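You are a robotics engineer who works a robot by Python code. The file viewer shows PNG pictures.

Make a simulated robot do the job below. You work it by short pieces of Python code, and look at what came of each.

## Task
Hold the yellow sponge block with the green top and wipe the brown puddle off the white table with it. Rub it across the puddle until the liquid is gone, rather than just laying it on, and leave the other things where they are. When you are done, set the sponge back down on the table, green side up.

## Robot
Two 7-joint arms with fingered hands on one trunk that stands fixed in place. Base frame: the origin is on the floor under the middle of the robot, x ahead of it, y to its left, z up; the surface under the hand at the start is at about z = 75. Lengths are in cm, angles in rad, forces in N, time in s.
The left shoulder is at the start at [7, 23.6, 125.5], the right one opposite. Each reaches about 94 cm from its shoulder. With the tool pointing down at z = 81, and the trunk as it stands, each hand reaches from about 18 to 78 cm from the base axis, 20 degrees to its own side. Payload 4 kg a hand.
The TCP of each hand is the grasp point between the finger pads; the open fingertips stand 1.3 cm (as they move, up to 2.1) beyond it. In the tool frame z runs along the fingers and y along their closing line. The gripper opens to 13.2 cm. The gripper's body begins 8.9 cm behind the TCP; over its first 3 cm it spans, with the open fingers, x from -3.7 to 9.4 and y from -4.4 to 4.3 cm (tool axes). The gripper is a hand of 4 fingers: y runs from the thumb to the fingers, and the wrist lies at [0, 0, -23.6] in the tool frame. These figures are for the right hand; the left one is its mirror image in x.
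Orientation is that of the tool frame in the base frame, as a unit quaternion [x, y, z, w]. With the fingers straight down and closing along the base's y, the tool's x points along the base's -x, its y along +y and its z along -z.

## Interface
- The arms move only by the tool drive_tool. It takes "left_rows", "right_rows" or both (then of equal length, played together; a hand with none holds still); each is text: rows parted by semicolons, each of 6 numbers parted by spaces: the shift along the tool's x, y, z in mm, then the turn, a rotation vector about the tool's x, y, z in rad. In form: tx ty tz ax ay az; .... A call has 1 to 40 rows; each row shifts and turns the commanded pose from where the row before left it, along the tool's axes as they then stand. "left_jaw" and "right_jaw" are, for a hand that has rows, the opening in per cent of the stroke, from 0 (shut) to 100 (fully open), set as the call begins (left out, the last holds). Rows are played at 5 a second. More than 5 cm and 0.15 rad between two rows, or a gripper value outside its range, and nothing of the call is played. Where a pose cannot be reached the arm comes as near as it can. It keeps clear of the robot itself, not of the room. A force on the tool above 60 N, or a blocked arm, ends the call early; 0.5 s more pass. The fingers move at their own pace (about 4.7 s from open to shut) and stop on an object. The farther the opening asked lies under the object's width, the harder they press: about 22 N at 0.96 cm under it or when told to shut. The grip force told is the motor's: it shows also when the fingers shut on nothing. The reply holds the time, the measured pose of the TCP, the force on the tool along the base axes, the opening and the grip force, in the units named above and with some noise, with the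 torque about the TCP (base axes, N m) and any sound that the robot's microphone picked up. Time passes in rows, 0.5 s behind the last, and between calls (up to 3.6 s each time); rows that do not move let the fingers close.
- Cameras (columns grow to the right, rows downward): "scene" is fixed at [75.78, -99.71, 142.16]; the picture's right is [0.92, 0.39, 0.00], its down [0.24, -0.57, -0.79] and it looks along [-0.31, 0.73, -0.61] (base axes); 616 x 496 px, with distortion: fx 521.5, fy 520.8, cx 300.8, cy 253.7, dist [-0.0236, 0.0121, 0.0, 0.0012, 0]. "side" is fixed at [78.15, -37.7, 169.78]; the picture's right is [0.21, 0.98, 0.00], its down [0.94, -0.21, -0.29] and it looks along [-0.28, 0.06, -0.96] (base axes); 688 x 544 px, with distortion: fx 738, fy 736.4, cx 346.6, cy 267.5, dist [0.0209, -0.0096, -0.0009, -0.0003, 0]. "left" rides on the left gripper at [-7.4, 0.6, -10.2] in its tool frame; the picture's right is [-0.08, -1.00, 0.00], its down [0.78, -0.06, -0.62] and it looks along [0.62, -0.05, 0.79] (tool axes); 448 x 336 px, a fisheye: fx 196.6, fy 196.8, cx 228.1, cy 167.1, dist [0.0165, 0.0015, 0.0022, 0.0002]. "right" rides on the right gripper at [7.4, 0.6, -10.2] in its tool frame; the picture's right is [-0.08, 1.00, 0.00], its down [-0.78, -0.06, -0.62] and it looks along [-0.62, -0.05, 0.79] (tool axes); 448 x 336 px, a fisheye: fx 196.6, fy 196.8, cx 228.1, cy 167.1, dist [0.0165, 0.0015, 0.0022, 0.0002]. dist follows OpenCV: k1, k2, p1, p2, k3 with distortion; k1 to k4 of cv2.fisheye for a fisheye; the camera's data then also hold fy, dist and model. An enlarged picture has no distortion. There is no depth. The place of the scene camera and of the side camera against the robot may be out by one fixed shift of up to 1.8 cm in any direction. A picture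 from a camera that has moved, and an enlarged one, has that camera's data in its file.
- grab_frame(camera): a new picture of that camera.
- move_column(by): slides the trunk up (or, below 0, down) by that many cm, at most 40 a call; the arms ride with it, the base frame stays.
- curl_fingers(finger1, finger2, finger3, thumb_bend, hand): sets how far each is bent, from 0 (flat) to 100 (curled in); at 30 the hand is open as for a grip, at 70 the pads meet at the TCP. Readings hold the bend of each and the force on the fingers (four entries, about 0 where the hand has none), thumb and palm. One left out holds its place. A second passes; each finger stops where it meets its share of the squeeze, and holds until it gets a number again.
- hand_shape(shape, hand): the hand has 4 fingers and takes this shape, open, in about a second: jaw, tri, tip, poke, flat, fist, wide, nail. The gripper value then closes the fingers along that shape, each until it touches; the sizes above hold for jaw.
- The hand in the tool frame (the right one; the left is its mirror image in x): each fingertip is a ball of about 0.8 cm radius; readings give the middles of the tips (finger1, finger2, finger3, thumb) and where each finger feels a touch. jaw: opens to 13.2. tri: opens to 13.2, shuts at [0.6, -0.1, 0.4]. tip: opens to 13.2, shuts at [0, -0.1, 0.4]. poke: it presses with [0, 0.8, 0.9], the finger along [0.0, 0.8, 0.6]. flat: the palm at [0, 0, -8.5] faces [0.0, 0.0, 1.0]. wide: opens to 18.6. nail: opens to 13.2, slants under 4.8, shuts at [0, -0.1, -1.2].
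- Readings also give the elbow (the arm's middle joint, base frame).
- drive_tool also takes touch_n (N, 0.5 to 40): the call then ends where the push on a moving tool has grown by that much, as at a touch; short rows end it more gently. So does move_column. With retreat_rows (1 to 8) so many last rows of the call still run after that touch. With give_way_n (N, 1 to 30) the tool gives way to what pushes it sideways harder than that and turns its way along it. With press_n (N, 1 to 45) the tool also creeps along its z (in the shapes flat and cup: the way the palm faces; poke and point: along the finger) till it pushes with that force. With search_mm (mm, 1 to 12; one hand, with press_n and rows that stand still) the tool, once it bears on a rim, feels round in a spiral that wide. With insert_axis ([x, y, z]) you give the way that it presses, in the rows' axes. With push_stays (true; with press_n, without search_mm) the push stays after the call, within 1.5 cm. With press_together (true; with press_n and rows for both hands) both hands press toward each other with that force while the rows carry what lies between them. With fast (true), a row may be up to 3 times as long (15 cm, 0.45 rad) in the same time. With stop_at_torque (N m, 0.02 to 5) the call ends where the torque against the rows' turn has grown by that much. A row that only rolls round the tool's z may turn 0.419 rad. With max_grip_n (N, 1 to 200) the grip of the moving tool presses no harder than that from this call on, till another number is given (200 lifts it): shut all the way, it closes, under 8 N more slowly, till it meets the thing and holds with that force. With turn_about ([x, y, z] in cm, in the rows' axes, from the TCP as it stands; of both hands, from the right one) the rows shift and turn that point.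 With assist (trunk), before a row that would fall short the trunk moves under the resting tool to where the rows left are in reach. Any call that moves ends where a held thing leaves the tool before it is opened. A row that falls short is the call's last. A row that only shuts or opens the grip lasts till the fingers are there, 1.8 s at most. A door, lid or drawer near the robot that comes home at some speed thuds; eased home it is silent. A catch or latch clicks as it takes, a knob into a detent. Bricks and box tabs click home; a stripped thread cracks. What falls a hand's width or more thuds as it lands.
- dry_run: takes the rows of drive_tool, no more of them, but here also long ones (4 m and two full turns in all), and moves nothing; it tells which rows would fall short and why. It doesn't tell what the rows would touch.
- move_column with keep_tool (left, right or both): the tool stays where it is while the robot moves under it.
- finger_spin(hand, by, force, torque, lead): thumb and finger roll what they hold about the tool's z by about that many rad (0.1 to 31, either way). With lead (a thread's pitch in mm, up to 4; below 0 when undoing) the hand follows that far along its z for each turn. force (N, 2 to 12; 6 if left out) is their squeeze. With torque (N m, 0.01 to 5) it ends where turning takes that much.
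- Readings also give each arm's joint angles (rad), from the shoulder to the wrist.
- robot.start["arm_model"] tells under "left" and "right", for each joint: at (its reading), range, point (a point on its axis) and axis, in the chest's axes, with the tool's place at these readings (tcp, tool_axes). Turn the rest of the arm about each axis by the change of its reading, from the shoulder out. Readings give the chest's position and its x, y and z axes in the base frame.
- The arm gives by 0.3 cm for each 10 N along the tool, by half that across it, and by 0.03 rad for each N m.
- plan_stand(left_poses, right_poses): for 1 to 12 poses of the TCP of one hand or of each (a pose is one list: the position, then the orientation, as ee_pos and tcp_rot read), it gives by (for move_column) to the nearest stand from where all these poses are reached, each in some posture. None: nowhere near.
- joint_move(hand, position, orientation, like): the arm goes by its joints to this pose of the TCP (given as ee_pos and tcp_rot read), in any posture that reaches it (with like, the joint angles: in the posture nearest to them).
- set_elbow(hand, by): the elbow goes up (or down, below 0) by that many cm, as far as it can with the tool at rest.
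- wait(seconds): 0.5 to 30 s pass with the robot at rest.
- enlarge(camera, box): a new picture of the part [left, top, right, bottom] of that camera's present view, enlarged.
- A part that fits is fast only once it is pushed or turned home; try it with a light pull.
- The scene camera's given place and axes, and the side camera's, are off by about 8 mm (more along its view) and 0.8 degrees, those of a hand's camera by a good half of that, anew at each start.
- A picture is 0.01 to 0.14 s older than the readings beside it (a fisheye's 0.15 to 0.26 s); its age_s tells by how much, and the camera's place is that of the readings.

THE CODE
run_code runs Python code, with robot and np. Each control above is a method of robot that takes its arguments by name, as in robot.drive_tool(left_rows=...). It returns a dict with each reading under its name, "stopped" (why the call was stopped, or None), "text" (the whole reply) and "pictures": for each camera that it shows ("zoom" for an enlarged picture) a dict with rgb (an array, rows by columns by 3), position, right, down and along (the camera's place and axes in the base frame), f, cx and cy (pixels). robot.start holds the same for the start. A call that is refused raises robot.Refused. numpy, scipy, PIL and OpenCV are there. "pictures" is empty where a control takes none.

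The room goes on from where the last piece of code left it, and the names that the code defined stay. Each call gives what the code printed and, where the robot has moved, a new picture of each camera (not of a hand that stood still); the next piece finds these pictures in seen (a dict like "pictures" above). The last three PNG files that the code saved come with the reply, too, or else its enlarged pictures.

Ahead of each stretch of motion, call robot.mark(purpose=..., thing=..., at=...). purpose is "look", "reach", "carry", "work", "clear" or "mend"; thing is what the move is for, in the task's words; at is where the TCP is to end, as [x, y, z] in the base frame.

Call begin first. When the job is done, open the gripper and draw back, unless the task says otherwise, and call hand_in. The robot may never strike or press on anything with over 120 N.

Request:
begin()

```text
The code runs in /workdir/runs/start0.
time_s: 0.0
left_ee_pos: [54.98, -11.04, 113.51]
left_tcp_rot: [0.001, 1.0, 0.0, 0.0]
left_force: [0.3, 0.1, 0.5]
left_ft_torque: [-0.04, 0.04, -0.02]
left_gripper_width: 13.16
left_gripper_force: 0.1
left_shape: jaw
left_bend: [30.0, 30.0, 30.0, 30.0]
left_finger forces: [0.0, 0.1, 0.0, 0.0, 0.0, 0.1]
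left_fingertips: [[-2.32, 7.34, 0.49], [0.09, 7.44, 0.51], [2.32, 7.44, 0.5], [0.01, -7.53, 0.41]]
left_joint angles: [2.278, -0.281, -2.138, 1.098, -1.192, 0.942, -1.778]
left_elbow: [32.84, 11.37, 145.56]
right_ee_pos: [39.25, -55.37, 103.42]
right_tcp_rot: [0.0, 1.0, 0.001, 0.0]
right_force: [-1.6, -0.3, 0.5]
right_ft_torque: [-0.01, 0.01, 0.02]
right_gripper_width: 13.2
right_gripper_force: 0.0
right_shape: jaw
right_bend: [30.0, 30.0, 30.0, 30.0]
right_finger forces: [0.0, 0.0, 0.0, 0.1, 0.1, 0.0]
right_fingertips: [[2.32, 7.42, 0.54], [0.06, 7.37, 0.57], [-2.31, 7.38, 0.49], [0.04, -7.54, 0.39]]
right_joint angles: [-0.026, 2.012, -0.11, 1.843, -1.312, 0.386, 0.304]
right_elbow: [10.67, -54.96, 139.83]
trunk travel left (down, up): [-73.4, 20.6]
chest position: [0.37, -0.29, 125.44]
chest axes: [[1.0, 0.0, -0.003], [0.0, 1.0, 0.0026], [0.003, -0.0026, 1.0]]
at 0 s; pictures: scene, right, left, side
```

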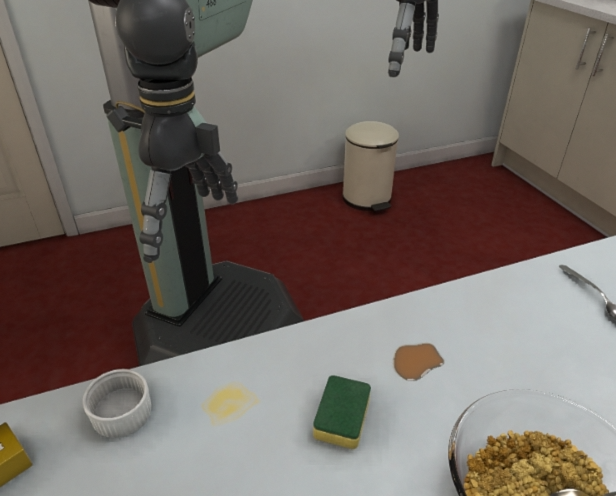

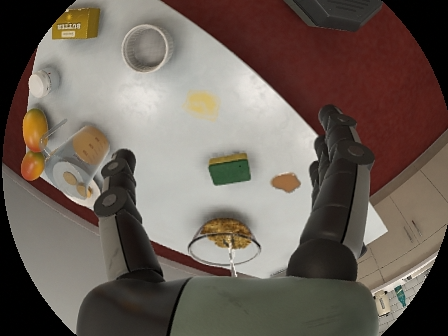

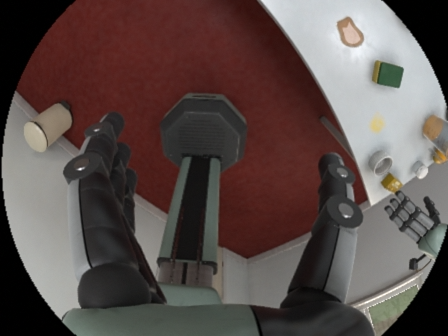

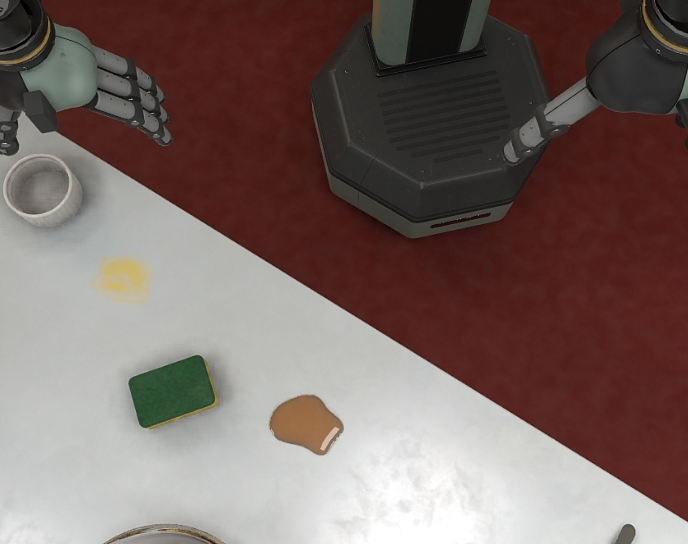

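```python
from PIL import Image
S=robot.start
print(S.keys())
for k,p in S['pictures'].items():
    print(k,{a:b for a,b in p.items() if a!='rgb'})
print(S['arm_model'])
z1=robot.enlarge(camera='side',box=[110,330,240,450])['pictures']['zoom']
z2=robot.enlarge(camera='scene',box=[290,360,400,460])['pictures']['zoom']
z3=robot.enlarge(camera='side',box=[250,375,365,475])['pictures']['zoom']
for z in (z1,z2,z3): print({a:b for a,b in z.items() if a!='rgb'},z['rgb'].shape)
```

```text
dict_keys(['stopped', 'text', 'time_s', 'left_ee_pos', 'left_tcp_rot', 'left_force', 'left_ft_torque', 'left_gripper_width', 'left_gripper_force', 'left_shape', 'left_bend', 'left_finger forces', 'left_fingertips', 'left_joint angles', 'left_elbow', 'right_ee_pos', 'right_tcp_rot', 'right_force', 'right_ft_torque', 'right_gripper_width', 'right_gripper_force', 'right_shape', 'right_bend', 'right_finger forces', 'right_fingertips', 'right_joint angles', 'right_elbow', 'trunk travel left (down, up)', 'chest position', 'chest axes', 'pictures', 'arm_model'])
scene {'position': array([ 75.78, -99.71, 142.16]), 'right': array([0.9218, 0.3876, 0.    ]), 'down': array([ 0.238 , -0.5661, -0.7893]), 'along': array([-0.3059,  0.7276, -0.6141]), 'f': 521.5, 'cx': 300.8, 'cy': 253.7, 'fy': 520.8, 'dist': array([-0.0236,  0.0121,  0.    ,  0.0012,  0.    ]), 'model': 'radial', 'age_s': 0.124}
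right {'position': array([ 32.  , -54.85, 113.58]), 'right': array([7.920e-02, 9.969e-01, 3.000e-04]), 'down': array([ 0.7862, -0.0626,  0.6148]), 'along': array([ 0.6129, -0.0485, -0.7886]), 'f': 196.6, 'cx': 228.1, 'cy': 167.1, 'fy': 196.8, 'dist': array([0.0165, 0.0015, 0.0022, 0.0002]), 'model': 'fisheye', 'age_s': 0.177}
left {'position': array([ 62.35, -10.26, 123.78]), 'right': array([ 0.0769, -0.997 , -0.0014]), 'down': array([-0.7849, -0.0614,  0.6166]), 'along': array([-0.6149, -0.0463, -0.7873]), 'f': 196.6, 'cx': 228.1, 'cy': 167.1, 'fy': 196.8, 'dist': array([0.0165, 0.0015, 0.0022, 0.0002]), 'model': 'fisheye', 'age_s': 0.183}
side {'position': array([ 78.15, -37.7 , 169.78]), 'right': array([0.215 , 0.9766, 0.    ]), 'down': array([ 0.9356, -0.206 , -0.2869]), 'along': array([-0.2802,  0.0617, -0.958 ]), 'f': 738.0, 'cx': 346.6, 'cy': 267.5, 'fy': 736.4, 'dist': array([ 0.0209, -0.0096, -0.0009, -0.0003,  0.    ]), 'model': 'radial', 'age_s': 0.106}
{'left': {'at': [2.27783, -0.28013, -2.1375, 1.09834, -1.19119, 0.94318, -1.77832], 'range': [[-1.15192, 2.96706], [-0.40143, 2.56563], [-2.56563, 2.56563], [0.03491, 2.51327], [-1.46608, 1.46608], [-2.00713, 2.00713], [-3.00197, 3.00197]], 'point': [[6.63, 16.55, 0.01], [6.63, 23.87, -0.01], [14.22, 21.01, 6.52], [32.49, 11.77, 20.02], [47.88, -11.6, 16.67], [54.13, -10.32, 12.09], [54.16, -10.35, 6.59]], 'axis': [[0.0, -1.0, 0.0026], [-0.6519, 0.002, 0.7583], [-0.7288, 0.2749, -0.6271], [0.6625, 0.5146, -0.5443], [-0.5702, -0.1248, -0.812], [-0.2057, 0.9786, -0.006], [-0.0055, 0.0049, 1.0]], 'slides': [False, False, False, False, False, False, False], 'tcp': [54.26, -10.43, -11.55], 'tool_axes': [[-1.0, 0.0003, -0.0055], [0.0003, 1.0, -0.0049], [0.0055, -0.0049, -1.0]]}, 'right': {'at': [-0.02583, 2.01271, -0.10961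, 1.8422, -1.31319, 0.38607, 0.30369], 'range': [[-1.15192, 2.96706], [-0.40143, 2.56563], [-2.56563, 2.56563], [0.03491, 2.51327], [-1.46608, 1.46608], [-2.00713, 2.00713], [-3.00197, 3.00197]], 'point': [[6.63, -15.9, 0.09], [6.63, -23.23, 0.11], [6.73, -32.64, 4.59], [10.08, -54.74, 14.66], [37.63, -52.0, 9.35], [38.55, -54.85, 2.09], [38.58, -54.87, -3.41]], 'axis': [[0.0, -1.0, 0.0026], [-0.9997, 0.0001, 0.0228], [0.0097, -0.9029, 0.4298], [0.1299, 0.4274, 0.8947], [0.2752, -0.8824, 0.3815], [0.9542, 0.299, 0.0034], [0.0049, -0.0042, -1.0]], 'slides': [False, False, False, False, False, False, False], 'tcp': [38.66, -54.95, -21.54], 'tool_axes': [[-1.0, 0.0, -0.0049], [0.0, 1.0, -0.0042], [0.0049, -0.0042, -1.0]]}}
{'position': array([ 78.15, -37.7 , 169.78]), 'right': array([0.215 , 0.9766, 0.    ]), 'down': array([ 0.9356, -0.206 , -0.2869]), 'along': array([-0.2802,  0.0617, -0.958 ]), 'f': 3326.7, 'cx': 1115.9, 'cy': -282.3, 'age_s': 0.106} (541, 688, 3)
{'position': array([ 75.78, -99.71, 142.16]), 'right': array([0.9218, 0.3876, 0.    ]), 'down': array([ 0.238 , -0.5661, -0.7893]), 'along': array([-0.3059,  0.7276, -0.6141]), 'f': 2589.4, 'cx': 88.1, 'cy': -529.2, 'age_s': 0.124} (500, 616, 3)
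{'position': array([ 78.15, -37.7 , 169.78]), 'right': array([0.215 , 0.9766, 0.    ]), 'down': array([ 0.9356, -0.206 , -0.2869]), 'along': array([-0.2802,  0.0617, -0.958 ]), 'f': 3993.2, 'cx': 555.3, 'cy': -582.9, 'age_s': 0.106} (541, 688, 3)
at 0 s; pictures: 002_zoom.png, 003_zoom.png, 004_zoom.png
```

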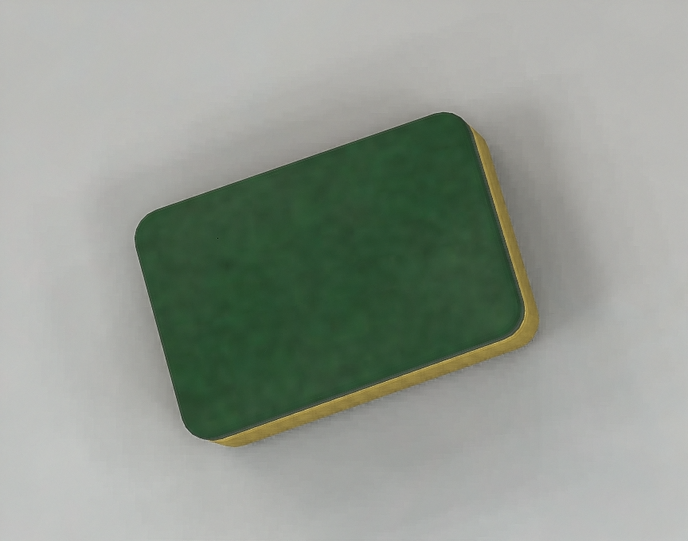

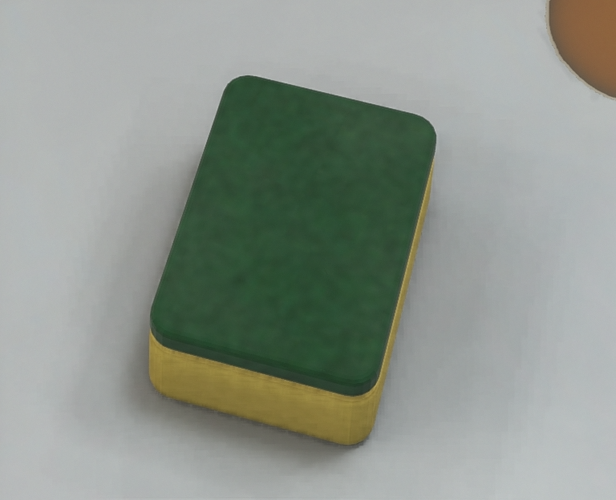

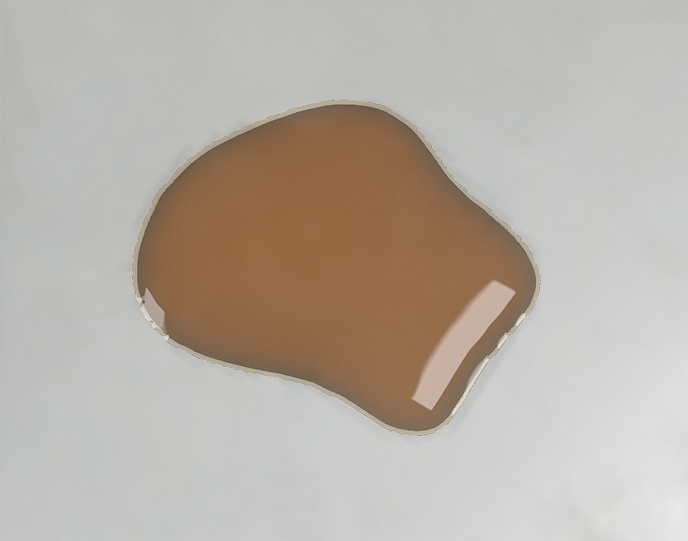

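```python
import cv2
from scipy.spatial.transform import Rotation as Rot
np.set_printoptions(precision=2,suppress=True)
def ray(p,u,v):
    K=np.array([[p['f'],0,p['cx']],[0,p.get('fy',p['f']),p['cy']],[0,0,1]])
    pt=np.array([[[u,v]]],float)
    if p.get('model')=='fisheye': x,y=cv2.fisheye.undistortPoints(pt,K,np.array(p['dist']))[0,0]
    elif 'dist' in p: x,y=cv2.undistortPoints(pt,K,np.array(p['dist']))[0,0]
    else: x,y=(u-p['cx'])/p['f'],(v-p['cy'])/p['f']
    d=x*np.array(p['right'])+y*np.array(p['down'])+np.array(p['along'])
    return np.array(p['position'],float),d/np.linalg.norm(d)
def onz(p,u,v,z):
    o,d=ray(p,u,v); return o+d*(z-o[2])/d[2]
def tri(rs):
    A=np.zeros((3,3));b=np.zeros(3)
    for o,d in rs:
        M=np.eye(3)-np.outer(d,d);A+=M;b+=M@o
    X=np.linalg.solve(A,b)
    return X,np.array([np.linalg.norm(np.cross(X-o,d)) for o,d in rs])
a=[(128,217),(462,104),(531,332),(190,448)]
b=[(144,337),(229,69),(442,119),(373,392)]
for i,j in zip(a,b):
    print(tri([ray(z1,*i),ray(z2,*j)]), onz(z1,*i,78.3),onz(z2,*j,78.3))
P=S['pictures']
print('puddle',tri([ray(P['side'],306,423),ray(P['scene'],417,361)]),tri([ray(P['side'],306,423),ray(P['scene'],417,361),ray(P['right'],286,182),ray(P['left'],350,32)]))
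print('stain',tri([ray(P['side'],124,279),ray(P['scene'],229,402)]),tri([ray(P['side'],124,279),ray(P['scene'],229,402),ray(P['right'],203,104),ray(P['left'],377,123)]))
z4=robot.enlarge(camera='right',box=[195,135,315,215])['pictures']['zoom']
z5=robot.enlarge(camera='left',box=[325,5,415,100])['pictures']['zoom']
z6=robot.enlarge(camera='scene',box=[380,320,616,496])['pictures']['zoom']
```

```text
(array([ 60.51, -60.91,  79.93]), array([0.63, 0.63])) [ 59.54 -61.39  78.3 ] [ 60.77 -59.96  78.3 ]
(array([ 59.5 , -51.58,  80.23]), array([0.65, 0.65])) [ 58.42 -51.93  78.3 ] [ 59.68 -50.16  78.3 ]
(array([ 65.93, -50.81,  80.12]), array([0.65, 0.65])) [ 65.01 -51.1   78.3 ] [ 66.31 -49.45  78.3 ]
(array([ 66.88, -60.14,  79.98]), array([0.57, 0.57])) [ 66.09 -60.58  78.3 ] [ 67.23 -59.12  78.3 ]
puddle (array([ 70.5 , -40.96,  76.81]), array([0.97, 0.97])) (array([ 69.93, -40.72,  74.59]), array([0.68, 1.9 , 1.16, 0.4 ]))
stain (array([ 47.05, -60.18,  77.5 ]), array([0.54, 0.54])) (array([ 45.96, -60.18,  75.3 ]), array([0.64, 1.43, 1.17, 0.5 ]))
at 0 s; pictures: 005_zoom.png, 006_zoom.png, 007_zoom.png
```

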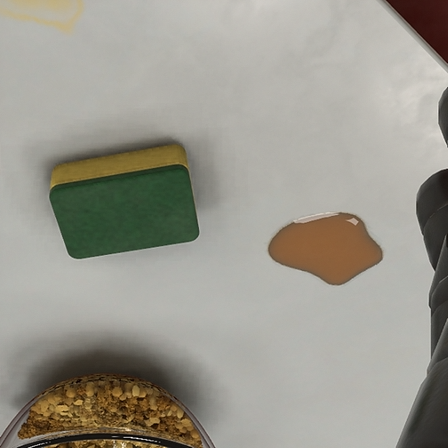

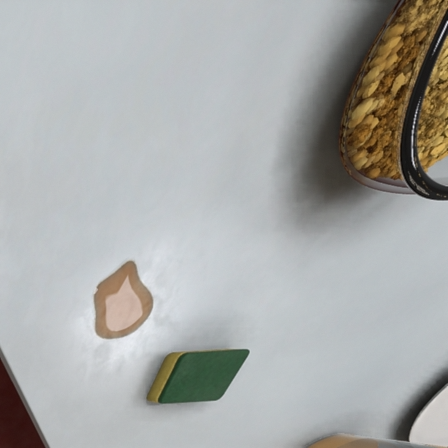

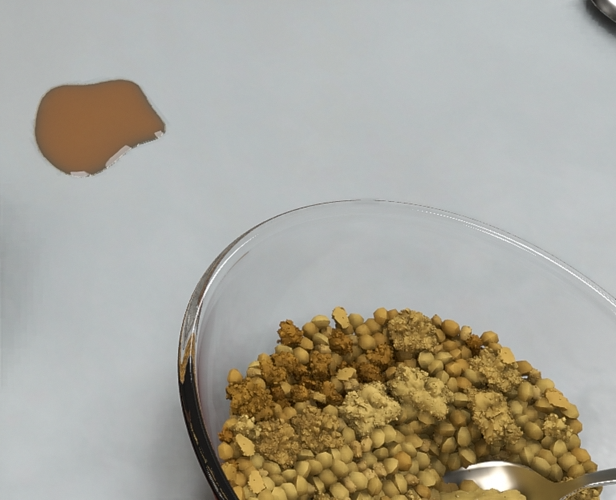

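```python
c=[(48,185),(188,163),(201,238),(68,261)]
d=[(219,400),(157,404),(184,351),(252,348)]
for i,j,k,l in zip(a,b,c,d):
    print(tri([ray(z4,*k),ray(z5,*l)]), tri([ray(z1,*i),ray(z2,*j),ray(z4,*k),ray(z5,*l)]),onz(z4,*k,78.2),onz(z5,*l,78.2))
print('puddle',tri([ray(z4,327,247),ray(z5,123,302)]))
# sponge height
top=onz(z2,260,363,78.2); 
for z in (74,74.5,75,75.5): print(z,top,onz(z2,256,424,z))
# bowl rim
for z in (82,84,86,88,90):
    pts=np.array([onz(z6,*q,z)[:2] for q in [(215,495),(180,370),(200,285),(260,225),(360,199),(480,228),(610,300)]])
    A=np.c_[2*pts,np.ones(len(pts))];s=np.linalg.lstsq(A,(pts**2).sum(1),rcond=None)[0]
    pts2=np.array([onz(P['right'],*q,z)[:2] for q in [(188,248),(200,236),(225,232),(250,237),(261,248),(245,261),(225,264),(200,260)]])
    A=np.c_[2*pts2,np.ones(len(pts2))];s2=np.linalg.lstsq(A,(pts2**2).sum(1),rcond=None)[0]
    print(z,s[:2],np.sqrt(s[2]+s[0]**2+s[1]**2),s2[:2],np.sqrt(s2[2]+s2[0]**2+s2[1]**2),onz(P['side'],165,525,z))
for q in [(135,280),(170,175),(250,122),(350,102),(420,135),(470,200),(538,280),(490,360),(430,433),(310,383),(170,340)]:
    print(onz(z3,*q,75))
print('edge',[onz(P['side'],*q,75) for q in [(100,158),(350,313),(680,515)]])
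```

```text
(array([ 59.52, -61.8 ,  76.79]), array([0.01, 0.01])) (array([ 59.71, -60.97,  77.87]), array([0.56, 1.53, 1.07, 0.27])) [ 58.45 -61.53  78.2 ] [ 59.6  -60.26  78.2 ]
(array([ 58.28, -52.29,  76.85]), array([0.11, 0.11])) (array([ 58.59, -51.51,  78.01]), array([0.51, 1.71, 1.22, 0.4 ])) [ 57.42 -52.44  78.2 ] [ 58.33 -50.97  78.2 ]
(array([ 65.06, -51.49,  76.78]), array([0.06, 0.06])) (array([ 65.23, -50.74,  77.92]), array([0.49, 1.68, 1.18, 0.36])) [ 63.85 -51.65  78.2 ] [ 64.94 -50.18  78.2 ]
(array([ 66.24, -61.15,  76.91]), array([0.23, 0.23])) (array([ 66.28, -60.26,  78.02]), array([0.43, 1.49, 1.09, 0.47])) [ 65.29 -61.08  78.2 ] [ 65.99 -59.48  78.2 ]
puddle (array([ 69.77, -41.33,  73.58]), array([0.01, 0.01]))
74 [ 64.04 -59.41  78.2 ] [ 63.84 -58.7   74.  ]
74.5 [ 64.04 -59.41  78.2 ] [ 63.92 -59.    74.5 ]
75 [ 64.04 -59.41  78.2 ] [ 64.01 -59.3   75.  ]
75.5 [ 64.04 -59.41  78.2 ] [ 64.1 -59.6  75.5]
82 [ 91.05 -56.79] 12.33717177636388 [ 91.49 -60.93] 11.746387784887935 [ 77.6  -58.41  82.  ]
84 [ 90.54 -58.21] 11.927026438054211 [ 87.72 -60.55] 11.002474688948244 [ 77.61 -57.94  84.  ]
86 [ 90.04 -59.64] 11.51688109974486 [ 83.95 -60.16] 10.258561593008881 [ 77.63 -57.47  86.  ]
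88 [ 89.53 -61.07] 11.106735761433358 [ 80.19 -59.78] 9.514648497068679 [ 77.64 -57.    88.  ]
90 [ 89.02 -62.49] 10.696590423123736 [ 76.42 -59.39] 8.770735401129759 [ 77.65 -56.53  90.  ]
[ 68.8  -45.65  75.  ]
[ 66.6  -44.41  75.  ]
[ 65.8  -42.34  75.  ]
[ 65.84 -39.94  75.  ]
[ 66.95 -38.49  75.  ]
[ 68.68 -37.66  75.  ]
[ 70.81 -36.5   75.  ]
[ 72.35 -37.97  75.  ]
[ 73.65 -39.66  75.  ]
[ 71.96 -42.14  75.  ]
[ 70.31 -45.12  75.  ]
edge [array([ 27.38, -61.83,  75.  ]), array([ 56.64, -32.51,  75.  ]), array([89.81,  1.14, 75.  ])]
at 0 s; pictures: none, as the robot has not moved
```

```python
def Rdown(ang):
    y=np.array([np.cos(ang),np.sin(ang),0]);z=np.array([0,0,-1.]);return Rot.from_matrix(np.c_[np.cross(y,z),y,z])
def rows_from(p0,R0,poses):
    out=[];p=np.array(p0,float);R=R0
    for q,Q in poses:
        q=np.array(q,float)
        t=R.inv().apply(q-p)*10; r=(R.inv()*Q).as_rotvec()
        out.append(' '.join(f'{x:.2f}' for x in t)+' '+' '.join(f'{x:.4f}' for x in r)); p=q;R=Q
    return '; '.join(out)
p0=np.array(S['right_ee_pos']);R0=Rot.from_quat(S['right_tcp_rot'])
for ang in (6.6,186.6):
    Q=Rdown(np.radians(ang));q=list(Q.as_quat())
    pts=[[62.4,-56.1,85],[62.4,-56.1,76.5],[67,-49,76.5],[73,-49,76.5],[73,-33,76.5],[67,-33,76.5]]
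    print(ang,robot.plan_stand(right_poses=[p+q for p in pts])['text'])
    print(robot.plan_stand(right_poses=[p+q for p in pts+[[75,-47,76]]])['text'])
    print(robot.dry_run(right_rows=rows_from(p0,R0,[(p,Q) for p in pts]))['text'])
```

```text
6.6 by: None
by: None
right hand would fall short: row 1, 2, 3, 4, 5, 6 (row 1: joint 1, 2 at its end (1 is at the shoulder); short by 4.1 cm and 0.192 rad; another posture of the arm reaches the last pose; with assist the robot looks for a place from which the rows are in reach)
right fingertips at the last pose, as now bent (base frame): [[74.0, -29.9, 76.0], [74.2, -32.2, 76.0], [74.5, -34.5, 76.0], [59.4, -33.9, 76.1]]
186.6 by: None
by: None
right hand would fall short: row 1, 2, 3, 4, 5, 6 (row 1: joint 1, 2 at its end (1 is at the shoulder); short by 4.1 cm and 0.227 rad; another posture of the arm reaches the last pose; with assist the robot looks for a place from which the rows are in reach)
right fingertips at the last pose, as now bent (base frame): [[59.8, -36.2, 76.0], [59.5, -33.9, 76.0], [59.3, -31.6, 76.0], [74.3, -32.2, 76.1]]
at 0 s; pictures: scene, side
```

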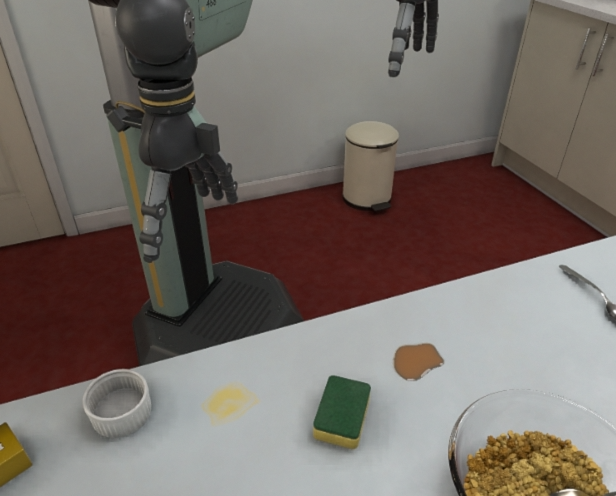

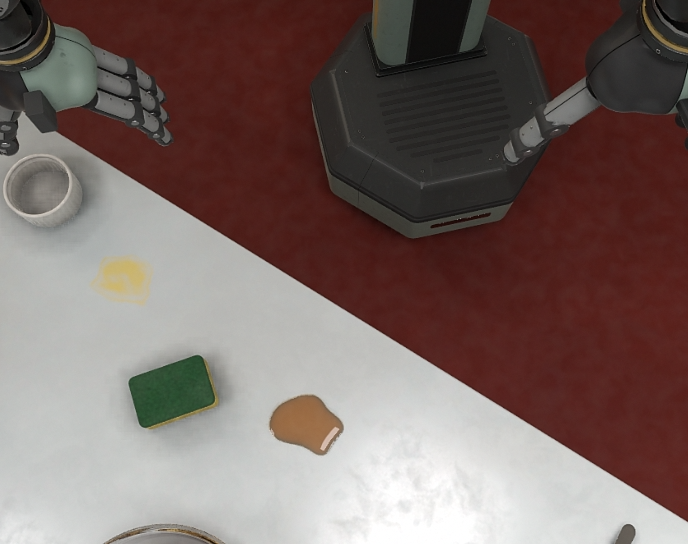

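```python
from scipy.optimize import least_squares
M=S['arm_model']['right']
at=np.array(M['at']);rng=np.array(M['range']);PT=np.array(M['point']);AX=np.array(M['axis']);AX/=np.linalg.norm(AX,axis=1)[:,None]
CH=np.array(S['chest position']);CA=np.array(S['chest axes']).T
def rotm(a,t):
    K=np.array([[0,-a[2],a[1]],[a[2],0,-a[0]],[-a[1],a[0],0]]);return np.eye(3)+np.sin(t)*K+(1-np.cos(t))*K@K
def fk(q,dz=0):
    R=np.eye(3);t=np.zeros(3);pts=[]
    for i in range(7):
        pts.append(R@PT[i]+t)
        Ri=rotm(AX[i],q[i]-at[i]);ti=PT[i]-Ri@PT[i]
        t=R@ti+t;R=R@Ri
    p=R@np.array(M['tcp'])+t;Rt=R@np.array(M['tool_axes']).T
    o=CH+[0,0,dz]
    return CA@p+o,CA@Rt,np.array(pts)@CA.T+o
print(fk(at))
def ik(p,Q,dz,q0,marg=0.03,w=0.02):
    Qm=Q.as_matrix()
    def f(q):
        a,R,_=fk(q,dz);return np.r_[a-p,30*Rot.from_matrix(R@Qm.T).as_rotvec(),w*(q-q0)]
    lo,hi=rng[:,0]+marg,rng[:,1]-marg
    s=least_squares(f,np.clip(q0,lo+1e-3,hi-1e-3),bounds=(lo,hi),max_nfev=80)
    return s.x,np.linalg.norm(s.fun[:6])
Q0=Rdown(np.radians(6.6))
pts=[[62.4,-56.1,83],[62.4,-56.1,76.5],[67,-49,76.5],[73,-49,76.5],[73,-33,76.5],[67,-33,76.5]]
for tilt in (0,10,15,20,25):
    Q=Q0*Rot.from_rotvec([-np.radians(tilt),0,0])
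    print('tilt',tilt,Q.apply([0,0,1]),robot.plan_stand(right_poses=[p+list(Q.as_quat()) for p in pts])['text'],[robot.plan_stand(right_poses=[p+list(Q.as_quat())])['by'] for p in pts])
    for dz in (0,-10,-20,-28):
        q=at.copy();es=[]
        for p in pts:
            q,e=ik(np.array(p),Q,dz,q);es.append(e)
            if p==pts[3]: qq=q.copy()
        print(dz,np.array(es),qq)
```

```text
(array([ 38.97, -55.18, 103.64]), array([[-1., -0.,  0.],
       [ 0.,  1., -0.],
       [-0., -0., -1.]]), array([[  7.  , -16.19, 125.47],
       [  7.  , -23.52, 125.47],
       [  7.11, -32.94, 129.92],
       [ 10.49, -55.07, 139.93],
       [ 38.03, -52.31, 134.54],
       [ 38.93, -55.15, 127.27],
       [ 38.94, -55.15, 121.77]]))
tilt 0 [ 0.  0. -1.] by: None [-20.0, -20.0, -20.0, None, -20.0, -20.0]
0 [ 5.48  9.72 11.34 15.05 15.86 12.27] [-1.12  2.54  0.12  1.34 -0.27  0.42  2.34]
-10 [ 0.83  3.52  5.53  9.64 10.65  6.74] [-1.12  2.54  0.24  1.18 -0.45  0.58  2.24]
-20 [0.26 0.12 2.53 6.7  7.68 3.65] [-1.12  2.54  0.44  1.   -0.79  0.69  1.99]
-28 [1.79 0.49 2.43 6.44 7.   2.99] [-1.12  2.54  0.68  0.84 -1.16  0.65  1.72]
tilt 10 [ 0.17  0.02 -0.98] by: -30.0 [-20.0, -20.0, -20.0, -30.0, -20.0, -20.0]
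0 [ 3.37  7.93  9.46 13.08 13.78 10.26] [-1.12  2.54  0.08  1.37 -0.16  0.31  2.39]
-10 [0.   1.19 2.78 6.92 7.88 3.96] [-1.12  2.54  0.18  1.21 -0.3   0.49  2.31]
-20 [0.   0.   0.   3.17 4.3  0.23] [-1.12  2.54  0.38  1.01 -0.62  0.67  2.1 ]
-28 [0.   0.   0.   2.64 3.35 0.  ] [-1.12  2.54  0.64  0.83 -1.02  0.67  1.79]
tilt 15 [ 0.26  0.03 -0.97] by: -20.0 [-20.0, -20.0, -20.0, -20.0, -20.0, -10.0]
0 [ 2.53  7.26  8.79 12.33 12.95  9.49] [-1.12  2.54  0.05  1.39 -0.1   0.25  2.41]
-10 [0. 0. 0. 0. 0. 0.] [ 1.29  0.52 -0.38  0.13 -1.04 -0.83  0.54]
-20 [0.   0.   0.   1.52 2.69 0.  ] [-1.12  2.54  0.35  1.02 -0.52  0.65  2.16]
-28 [0.   0.   0.   0.76 1.56 0.  ] [-1.12  2.54  0.61  0.82 -0.94  0.69  1.83]
tilt 20 [ 0.34  0.04 -0.94] by: -20.0 [-20.0, -20.0, -20.0, -20.0, -20.0, -10.0]
0 [0. 0. 0. 0. 0. 0.] [ 1.05  0.48 -0.14  0.19 -0.73 -0.77  0.23]
-10 [0. 0. 0. 0. 0. 0.] [ 1.22  0.64 -0.81  0.45 -1.18 -0.43  0.97]
-20 [0.   0.   0.   0.   1.17 0.  ] [-1.12  2.53  0.3   1.03 -0.4   0.61  2.22]
-28 [0. 0. 0. 0. 0. 0.] [-1.08  2.47  0.63  0.93 -0.87  0.6   1.88]
tilt 25 [ 0.42  0.05 -0.91] by: -20.0 [-20.0, -20.0, -20.0, -20.0, -20.0, -10.0]
0 [0. 0. 0. 0. 0. 0.] [ 1.01  0.58 -0.59  0.36 -0.9  -0.42  0.69]
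-10 [0. 0. 0. 0. 0. 0.] [ 1.06  0.73 -0.65  0.7  -1.15 -0.48  1.01]
-20 [0. 0. 0. 0. 0. 0.] [-1.12  2.41  0.47  1.11 -0.5   0.45  2.09]
-28 [0. 0. 0. 0. 0. 0.] [-1.05  2.37  0.68  1.07 -0.81  0.47  1.91]
at 0 s; pictures: scene, side
```

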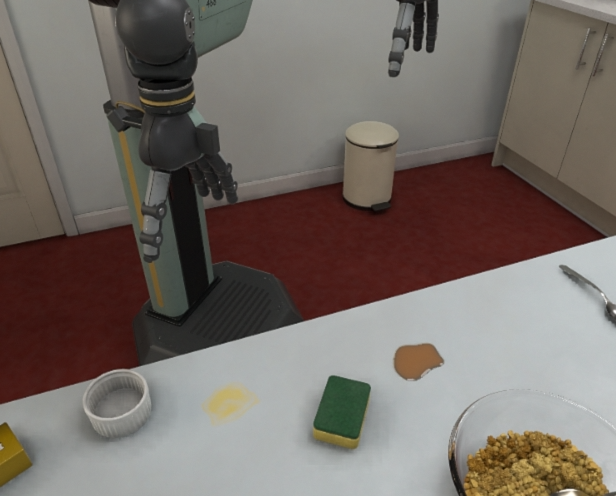

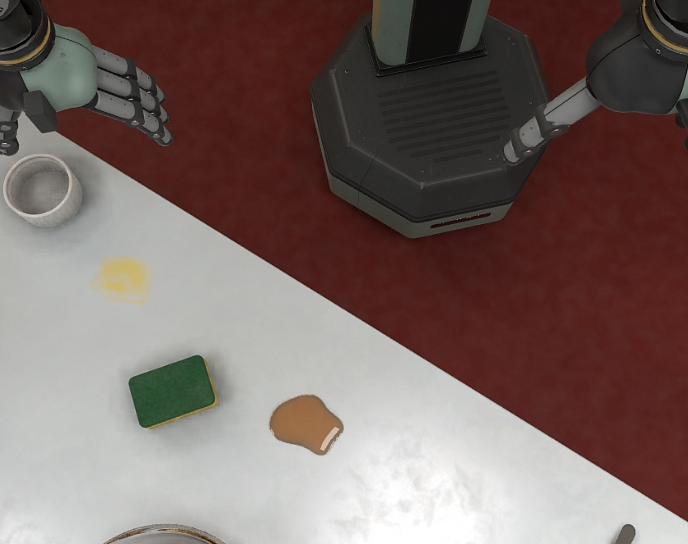

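```python
def Rg(ang,tilt): return Rdown(np.radians(ang))*Rot.from_rotvec([0,-np.radians(tilt),0])
print(Rg(6.6,15).as_matrix())
qs=np.array([1.3,0.9,-1.2,0.9,-1.0,0,1.0])
for tilt in (0,10,14,18):
  for dz in (-12,-18,-24):
    out=[]
    for p,ang in [([62.4,-56.1,85],6.6),([62.4,-56.1,77],6.6),([70,-49,77],65),([72,-41,77],65),([74,-34,77],65)]:
        q,e=ik(np.array(p),Rg(ang,tilt),dz,qs,marg=0.08);out.append((round(e,2),q))
    print(tilt,dz,[o[0] for o in out],out[0][1],out[1][1],out[2][1])
```

```text
[[-0.11  0.99  0.03]
 [ 0.96  0.11 -0.26]
 [-0.26 -0.   -0.97]]
0 -12 [np.float64(0.0), np.float64(0.0), np.float64(1.91), np.float64(1.47), np.float64(1.81)] [ 1.75  0.6  -2.37  0.45 -1.39  0.69  1.31] [ 1.58  0.6  -2.29  0.4  -1.26  0.65  1.36] [ 1.57  0.4  -2.49  0.34 -1.1   0.83  0.61]
0 -18 [np.float64(0.67), np.float64(0.0), np.float64(1.96), np.float64(1.48), np.float64(1.78)] [ 1.94  0.64 -2.49  0.62 -1.39  0.72  1.38] [ 1.7   0.6  -2.31  0.41 -1.38  0.65  1.29] [ 1.68  0.41 -2.49  0.38 -1.22  0.83  0.53]
0 -24 [np.float64(2.73), np.float64(0.2), np.float64(2.41), np.float64(1.9), np.float64(2.16)] [ 2.12  0.71 -2.49  0.81 -1.39  0.64  1.45] [ 1.87  0.61 -2.49  0.54 -1.39  0.76  1.34] [ 1.79  0.42 -2.49  0.4  -1.34  0.82  0.46]
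10 -12 [np.float64(0.0), np.float64(0.0), np.float64(0.0), np.float64(0.0), np.float64(0.0)] [ 1.82  0.74 -2.15  0.8  -1.39  0.24  1.5 ] [ 1.54  0.75 -1.79  0.67 -1.37  0.    1.39] [ 1.51  0.57 -1.75  0.47 -1.27  0.1   0.37]
10 -18 [np.float64(0.0), np.float64(0.0), np.float64(0.0), np.float64(0.0), np.float64(0.0)] [ 1.99  0.68 -2.39  0.82 -1.39  0.43  1.52] [ 1.75  0.75 -2.07  0.78 -1.39  0.18  1.48] [ 1.61  0.59 -1.7   0.5  -1.38  0.05  0.35]
10 -24 [np.float64(1.46), np.float64(0.0), np.float64(0.0), np.float64(0.0), np.float64(0.0)] [ 2.14  0.68 -2.49  0.9  -1.39  0.48  1.54] [ 1.94  0.71 -2.31  0.82 -1.39  0.37  1.51] [ 1.79  0.58 -2.01  0.57 -1.39  0.3   0.45]
14 -12 [np.float64(0.0), np.float64(0.0), np.float64(0.0), np.float64(0.0), np.float64(0.0)] [ 1.83  0.76 -2.14  0.88 -1.39  0.14  1.56] [ 1.52  0.78 -1.72  0.76 -1.39 -0.13  1.45] [ 1.46  0.71 -1.56  0.72 -1.25 -0.11  0.43]
14 -18 [np.float64(0.0), np.float64(0.0), np.float64(0.0), np.float64(0.0), np.float64(0.0)] [ 2.01  0.7  -2.36  0.91 -1.39  0.32  1.58] [ 1.76  0.77 -2.05  0.86 -1.39  0.08  1.54] [ 1.56  0.73 -1.54  0.75 -1.36 -0.13  0.44]
14 -24 [np.float64(1.12), np.float64(0.0), np.float64(0.0), np.float64(0.0), np.float64(0.0)] [ 2.15  0.67 -2.49  0.95 -1.39  0.41  1.58] [ 1.95  0.73 -2.29  0.9  -1.39  0.26  1.58] [ 1.76  0.71 -1.8   0.78 -1.39  0.05  0.51]
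18 -12 [np.float64(0.0), np.float64(0.0), np.float64(0.0), np.float64(0.0), np.float64(0.0)] [ 1.84  0.77 -2.14  0.95 -1.39  0.06  1.62] [ 1.52  0.79 -1.72  0.83 -1.39 -0.22  1.51] [ 1.43  0.8  -1.51  0.9  -1.2  -0.2   0.5 ]
18 -18 [np.float64(0.0), np.float64(0.0), np.float64(0.0), np.float64(0.0), np.float64(0.0)] [ 2.02  0.71 -2.36  0.98 -1.39  0.23  1.64] [ 1.76  0.78 -2.05  0.93 -1.39 -0.    1.6 ] [ 1.52  0.81 -1.48  0.93 -1.32 -0.22  0.51]
18 -24 [np.float64(0.91), np.float64(0.0), np.float64(0.0), np.float64(0.0), np.float64(0.0)] [ 2.16  0.67 -2.49  1.   -1.39  0.34  1.63] [ 1.96  0.73 -2.29  0.98 -1.39  0.17  1.64] [ 1.7   0.8  -1.62  0.93 -1.39 -0.12  0.55]
at 0 s; pictures: none, as the robot has not moved
```

```python
TILT=13
QG=Rg(6.6,TILT)
pre=np.array([62.4,-54.5,96.0])
qpre,e=ik(pre,QG,0,np.array([1.8,0.76,-2.1,0.88,-1.35,0.14,1.56]),marg=0.08);print(qpre,e)
for s in np.linspace(0,1,11):
    p,R,pt=fk(at+(qpre-at)*s);print(p,R[:,2],pt[3])
```

```text
[ 1.81  0.77 -2.1   0.92 -1.39  0.13  1.6 ] 2.8727415241831534e-06
[ 38.97 -55.18 103.64] [ 0. -0. -1.] [ 10.49 -55.07 139.93]
[ 37.83 -57.81 100.27] [ 0.04  0.08 -1.  ] [  8.39 -56.82 135.74]
[ 37.46 -58.51  95.92] [ 0.06  0.17 -0.98] [  7.86 -57.91 131.23]
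[ 38.14 -57.52  91.36] [ 0.06  0.25 -0.97] [  8.91 -58.32 126.93]
[ 39.83 -55.39  87.29] [ 0.04  0.3  -0.95] [ 11.36 -58.06 123.34]
[ 42.34 -52.81  84.25] [ 0.01  0.32 -0.95] [ 14.92 -57.18 120.88]
[ 45.48 -50.56  82.56] [-0.03  0.31 -0.95] [ 19.15 -55.72 119.83]
[ 49.15 -49.32  82.5 ] [-0.06  0.24 -0.97] [ 23.59 -53.77 120.33]
[ 53.31 -49.54  84.39] [-0.06  0.13 -0.99] [ 27.75 -51.38 122.35]
[ 57.86 -51.34  88.7 ] [-0.03 -0.03 -1.  ] [ 31.19 -48.65 125.76]
[ 62.4 -54.5  96. ] [ 0.03 -0.22 -0.97] [ 33.54 -45.64 130.26]
at 0 s; pictures: none, as the robot has not moved
```

```python
from scipy.spatial.transform import Slerp
def bez(ctrl,Ra,Rb,n):
    ctrl=np.array(ctrl,float);sl=Slerp([0,1],Rot.concatenate([Ra,Rb]));out=[]
    for i in range(1,n+1):
        u=i/n;s=0.5*u+0.5*(3*u*u-2*u**3);c=ctrl.copy()
        while len(c)>1:c=c[:-1]*(1-s)+c[1:]*s
        out.append((c[0],sl(min(s,1))))
    return out
for ctrl in ([p0,pre],[p0,[40,-52,88],pre],[p0,[40,-42,92],pre],[p0,[38,-55,84],[48,-50,86],[62.4,-54.5,92]],[p0,[45,-66,92],pre]):
    print(np.array(ctrl)[1:].tolist(),robot.dry_run(right_rows=rows_from(p0,R0,bez(ctrl,R0,QG,14)+[([70,-49,89],Rg(65,TILT)),([73,-36,89],Rg(65,TILT))]))['text'].split('\n')[0])
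for z in (96,92):
  for q3 in (0,-0.4,-0.8,-1.2,-1.6):
    q,e=ik(np.array([62.4,-54.5,z]),QG,0,np.array([1.0-0.4*q3,0.8,q3,0.88,-1.2,-0.4,1.3]),marg=0.05)
    print(z,q,round(e,2),min(fk(at+(q-at)*s)[0][2] for s in np.linspace(0,1,21)))
```

```text
[[62.4, -54.5, 96.0]] right hand would fall short: row 15, 16 (row 15: joint 1, 2 at its end (1 is at the shoulder); short by 4.7 cm and 0.401 rad; another posture of the arm reaches the last pose; with assist the robot looks for a place from which the rows are in reach)
[[40.0, -52.0, 88.0], [62.4, -54.5, 96.0]] right hand would fall short: row 15, 16 (row 15: joint 1, 2 at its end (1 is at the shoulder); short by 4.7 cm and 0.401 rad; another posture of the arm reaches the last pose; with assist the robot looks for a place from which the rows are in reach)
[[40.0, -42.0, 92.0], [62.4, -54.5, 96.0]] right hand would fall short: row 15, 16 (row 15: joint 1, 2 at its end (1 is at the shoulder); short by 4.7 cm and 0.401 rad; another posture of the arm reaches the last pose; with assist the robot looks for a place from which the rows are in reach)
[[38.0, -55.0, 84.0], [48.0, -50.0, 86.0], [62.4, -54.5, 92.0]] right hand would fall short: row 15, 16 (row 15: joint 1, 2 at its end (1 is at the shoulder); short by 5.9 cm and 0.576 rad; another posture of the arm reaches the last pose; with assist the robot looks for a place from which the rows are in reach)
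[[45.0, -66.0, 92.0], [62.4, -54.5, 96.0]] right hand would fall short: row 15, 16 (row 15: joint 1, 2 at its end (1 is at the shoulder); short by 4.7 cm and 0.401 rad; another posture of the arm reaches the last pose; with assist the robot looks for a place from which the rows are in reach)
96 [ 1.78  0.77 -2.03  0.9  -1.42  0.08  1.57] 0.0 82.7637162056372
96 [ 1.78  0.77 -2.03  0.9  -1.42  0.08  1.57] 0.0 82.76370240263297
96 [ 1.78  0.77 -2.03  0.9  -1.42  0.08  1.57] 0.0 82.76368859964147
96 [ 1.78  0.77 -2.03  0.9  -1.42  0.08  1.57] 0.0 82.76367479664603
96 [ 1.78  0.77 -2.03  0.9  -1.42  0.08  1.57] 0.0 82.76366099356615
92 [ 1.63  0.79 -1.84  0.85 -1.42 -0.05  1.53] 0.0 81.80820167601833
92 [ 1.63  0.79 -1.84  0.85 -1.42 -0.05  1.53] 0.0 81.80818515154544
92 [ 1.63  0.79 -1.84  0.85 -1.42 -0.05  1.53] 0.0 81.80816862708019
92 [ 1.63  0.79 -1.84  0.85 -1.42 -0.05  1.53] 0.0 81.80815210266053
92 [ 1.63  0.79 -1.84  0.85 -1.42 -0.05  1.53] 0.0 81.80813557826738
at 0 s; pictures: scene, side
```

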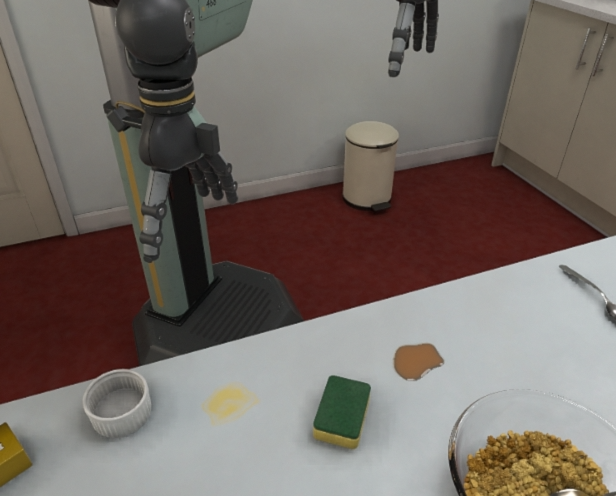

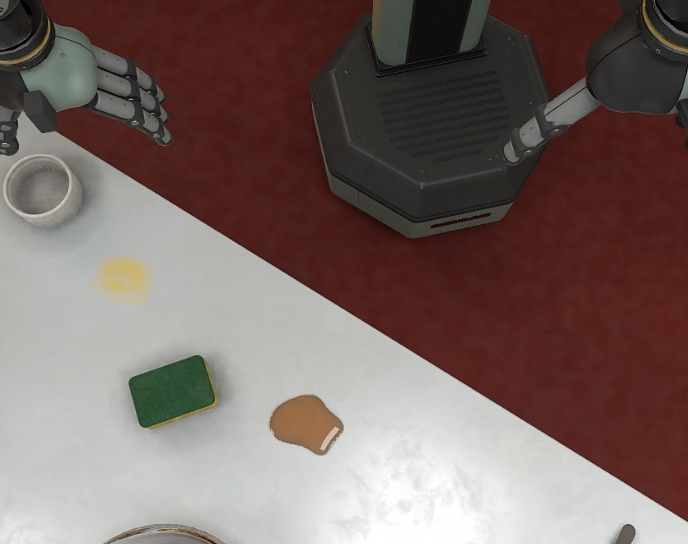

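```python
def show(r):
    for k in ('stopped','time_s','right_ee_pos','right_tcp_rot','right_force','right_ft_torque','right_gripper_width','right_gripper_force','right_finger forces','right_fingertips','right_joint angles','right_elbow','chest position'):
        print(k,r.get(k))
robot.mark(purpose='reach',thing='yellow sponge block with the green top',at=pre.tolist())
try:
    r=robot.joint_move(hand='right',position=pre.tolist(),orientation=QG.as_quat().tolist(),like=qpre.tolist());print(r['text'])
except robot.Refused as ex: print('refused',ex)
```

```text
time_s: 5.5
left_ee_pos: [54.98, -11.04, 113.54]
left_tcp_rot: [0.001, 1.0, 0.001, -0.001]
left_force: [1.2, -0.4, 0.7]
left_ft_torque: [-0.01, 0.02, 0.01]
left_gripper_width: 13.16
left_gripper_force: 0.1
left_shape: jaw
left_bend: [30.0, 30.0, 30.0, 30.0]
left_finger forces: [0.1, 0.0, 0.0, 0.1, 0.1, 0.0]
left_fingertips: [[-2.32, 7.34, 0.49], [0.09, 7.44, 0.51], [2.32, 7.44, 0.5], [0.01, -7.53, 0.41]]
left_joint angles: [2.281, -0.281, -2.135, 1.1, -1.194, 0.944, -1.777]
left_elbow: [32.95, 11.24, 145.34]
right_ee_pos: [62.52, -54.68, 96.02]
right_tcp_rot: [0.662, 0.741, -0.074, 0.086]
right_force: [-0.5, -0.8, 0.1]
right_ft_torque: [0.0, -0.04, -0.05]
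right_gripper_width: 13.2
right_gripper_force: 0.1
right_shape: jaw
right_bend: [30.0, 30.0, 30.0, 30.0]
right_finger forces: [0.0, 0.1, 0.0, 0.1, 0.1, 0.1]
right_fingertips: [[2.32, 7.42, 0.54], [0.06, 7.37, 0.57], [-2.31, 7.38, 0.49], [0.04, -7.54, 0.39]]
right_joint angles: [1.833, 0.787, -2.115, 0.972, -1.384, 0.122, 1.627]
right_elbow: [32.87, -46.31, 130.66]
trunk travel left (down, up): [-73.4, 20.6]
chest position: [0.42, -0.29, 125.41]
chest axes: [[1.0, 0.0, -0.0041], [0.0, 1.0, 0.0022], [0.0041, -0.0022, 1.0]]
at 5 s; pictures: scene, right, side
```

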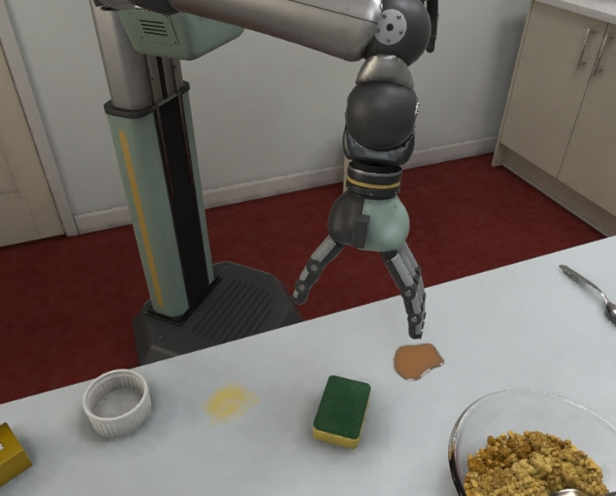

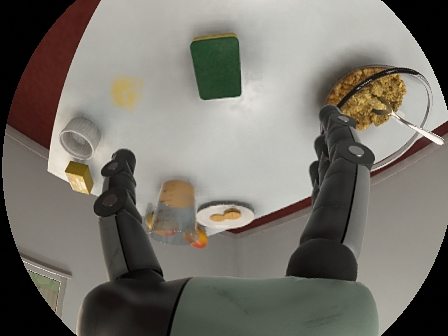

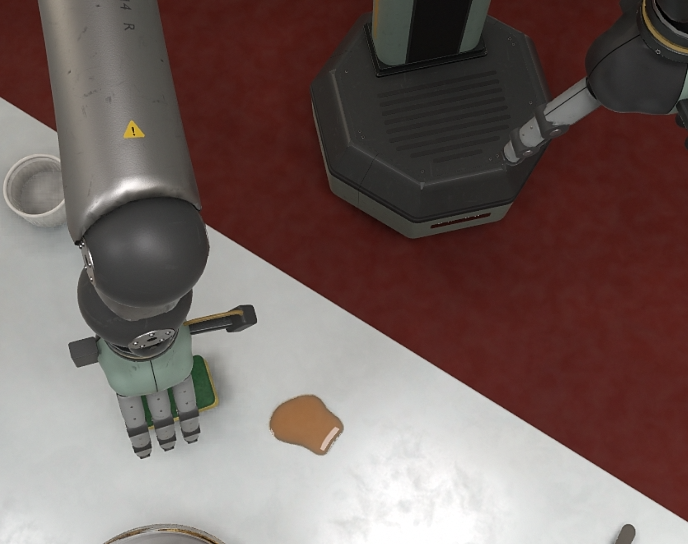

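```python
h1=robot.enlarge(camera='right',box=[165,15,270,120])['pictures']['zoom']
robot.mark(purpose='reach',thing='yellow sponge block with the green top',at=[62.5,-54.7,84.0])
r=robot.move_column(by=-12);show(r)
h2=robot.grab_frame(camera='right')['pictures']['right']
h2z=robot.enlarge(camera='right',box=[140,15,300,175])['pictures']['zoom']
```

```text
stopped None
time_s 7.5
right_ee_pos [62.36, -54.35, 84.09]
right_tcp_rot [0.662, 0.741, -0.074, 0.086]
right_force [0.4, 0.1, -0.9]
right_ft_torque [-0.03, -0.02, 0.01]
right_gripper_width 13.2
right_gripper_force 0.1
right_finger forces [0.1, 0.1, 0.0, 0.1, 0.0, 0.0]
right_fingertips [[2.32, 7.42, 0.54], [0.06, 7.37, 0.57], [-2.31, 7.38, 0.49], [0.04, -7.54, 0.39]]
right_joint angles [1.838, 0.784, -2.124, 0.974, -1.382, 0.129, 1.63]
right_elbow [33.01, -46.21, 119.08]
chest position [0.53, -0.2, 113.42]
at 8 s; pictures: scene, right, left, side, 059_zoom.png, 062_zoom.png
```

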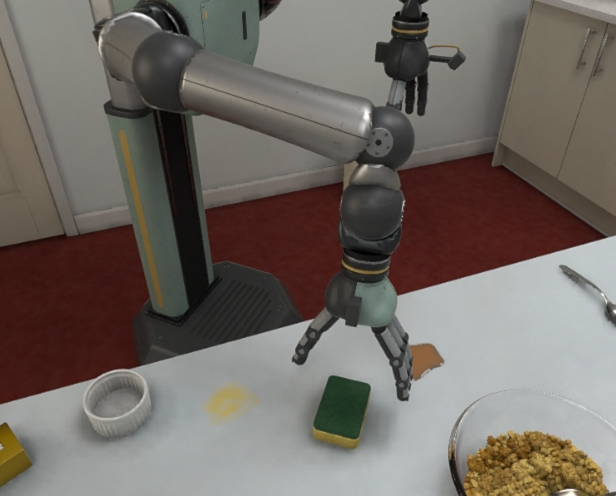

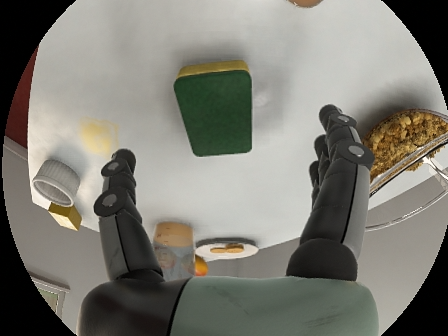

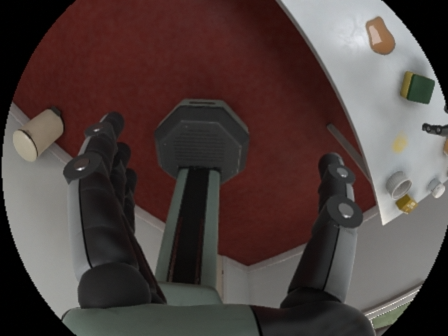

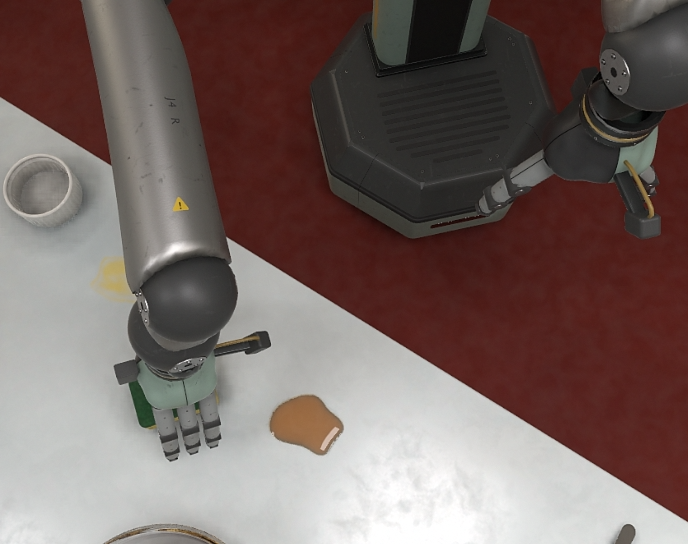

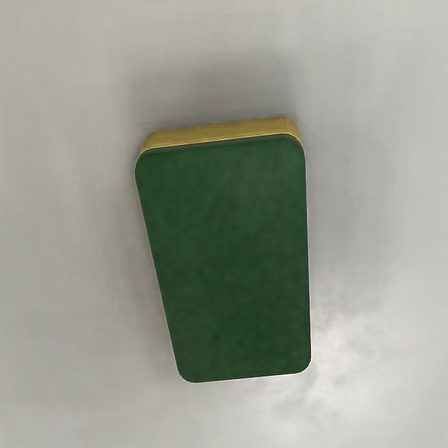

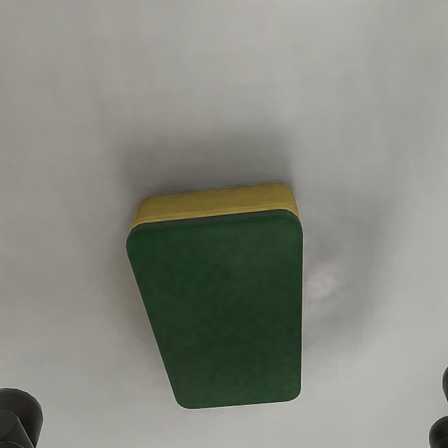

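```python
e1=[(180,384),(131,155),(305,137),(312,372)]
e2=[(177,410),(122,232),(303,213),(301,401)]
for k,i,j in zip(c,e1,e2):
    print(tri([ray(h1,*i),ray(h2z,*j)]),tri([ray(h1,*i),ray(h2z,*j),ray(z4,*k)]),onz(h2z,*j,78))
for zt in (77.5,78,78.5): print('top',onz(h2z,213,222,zt))
for z in (74,74.5,75,75.5): print(onz(h2z,215,188,z))
```

```text
(array([ 58.76, -61.48,  77.6 ]), array([0.08, 0.08])) (array([ 58.78, -61.54,  77.61]), array([0.13, 0.06, 0.12])) [ 58.91 -61.04  78.  ]
(array([ 57.65, -52.1 ,  77.34]), array([0.1, 0.1])) (array([ 57.74, -52.16,  77.53]), array([0.22, 0.11, 0.27])) [ 57.91 -51.82  78.  ]
(array([ 64.15, -51.25,  77.46]), array([0.06, 0.06])) (array([ 64.21, -51.35,  77.56]), array([0.16, 0.16, 0.3 ])) [ 64.12 -50.99  78.  ]
(array([ 65.31, -60.6 ,  77.68]), array([0.09, 0.09])) (array([ 65.44, -60.88,  77.61]), array([0.27, 0.16, 0.4 ])) [ 65.31 -60.23  78.  ]
top [ 61.05 -51.61  77.5 ]
top [ 61.08 -51.39  78.  ]
top [ 61.1  -51.16  78.5 ]
[ 60.99 -51.81  74.  ]
[ 61.02 -51.62  74.5 ]
[ 61.04 -51.44  75.  ]
[ 61.06 -51.25  75.5 ]
at 8 s; pictures: none, as the robot has not moved
```

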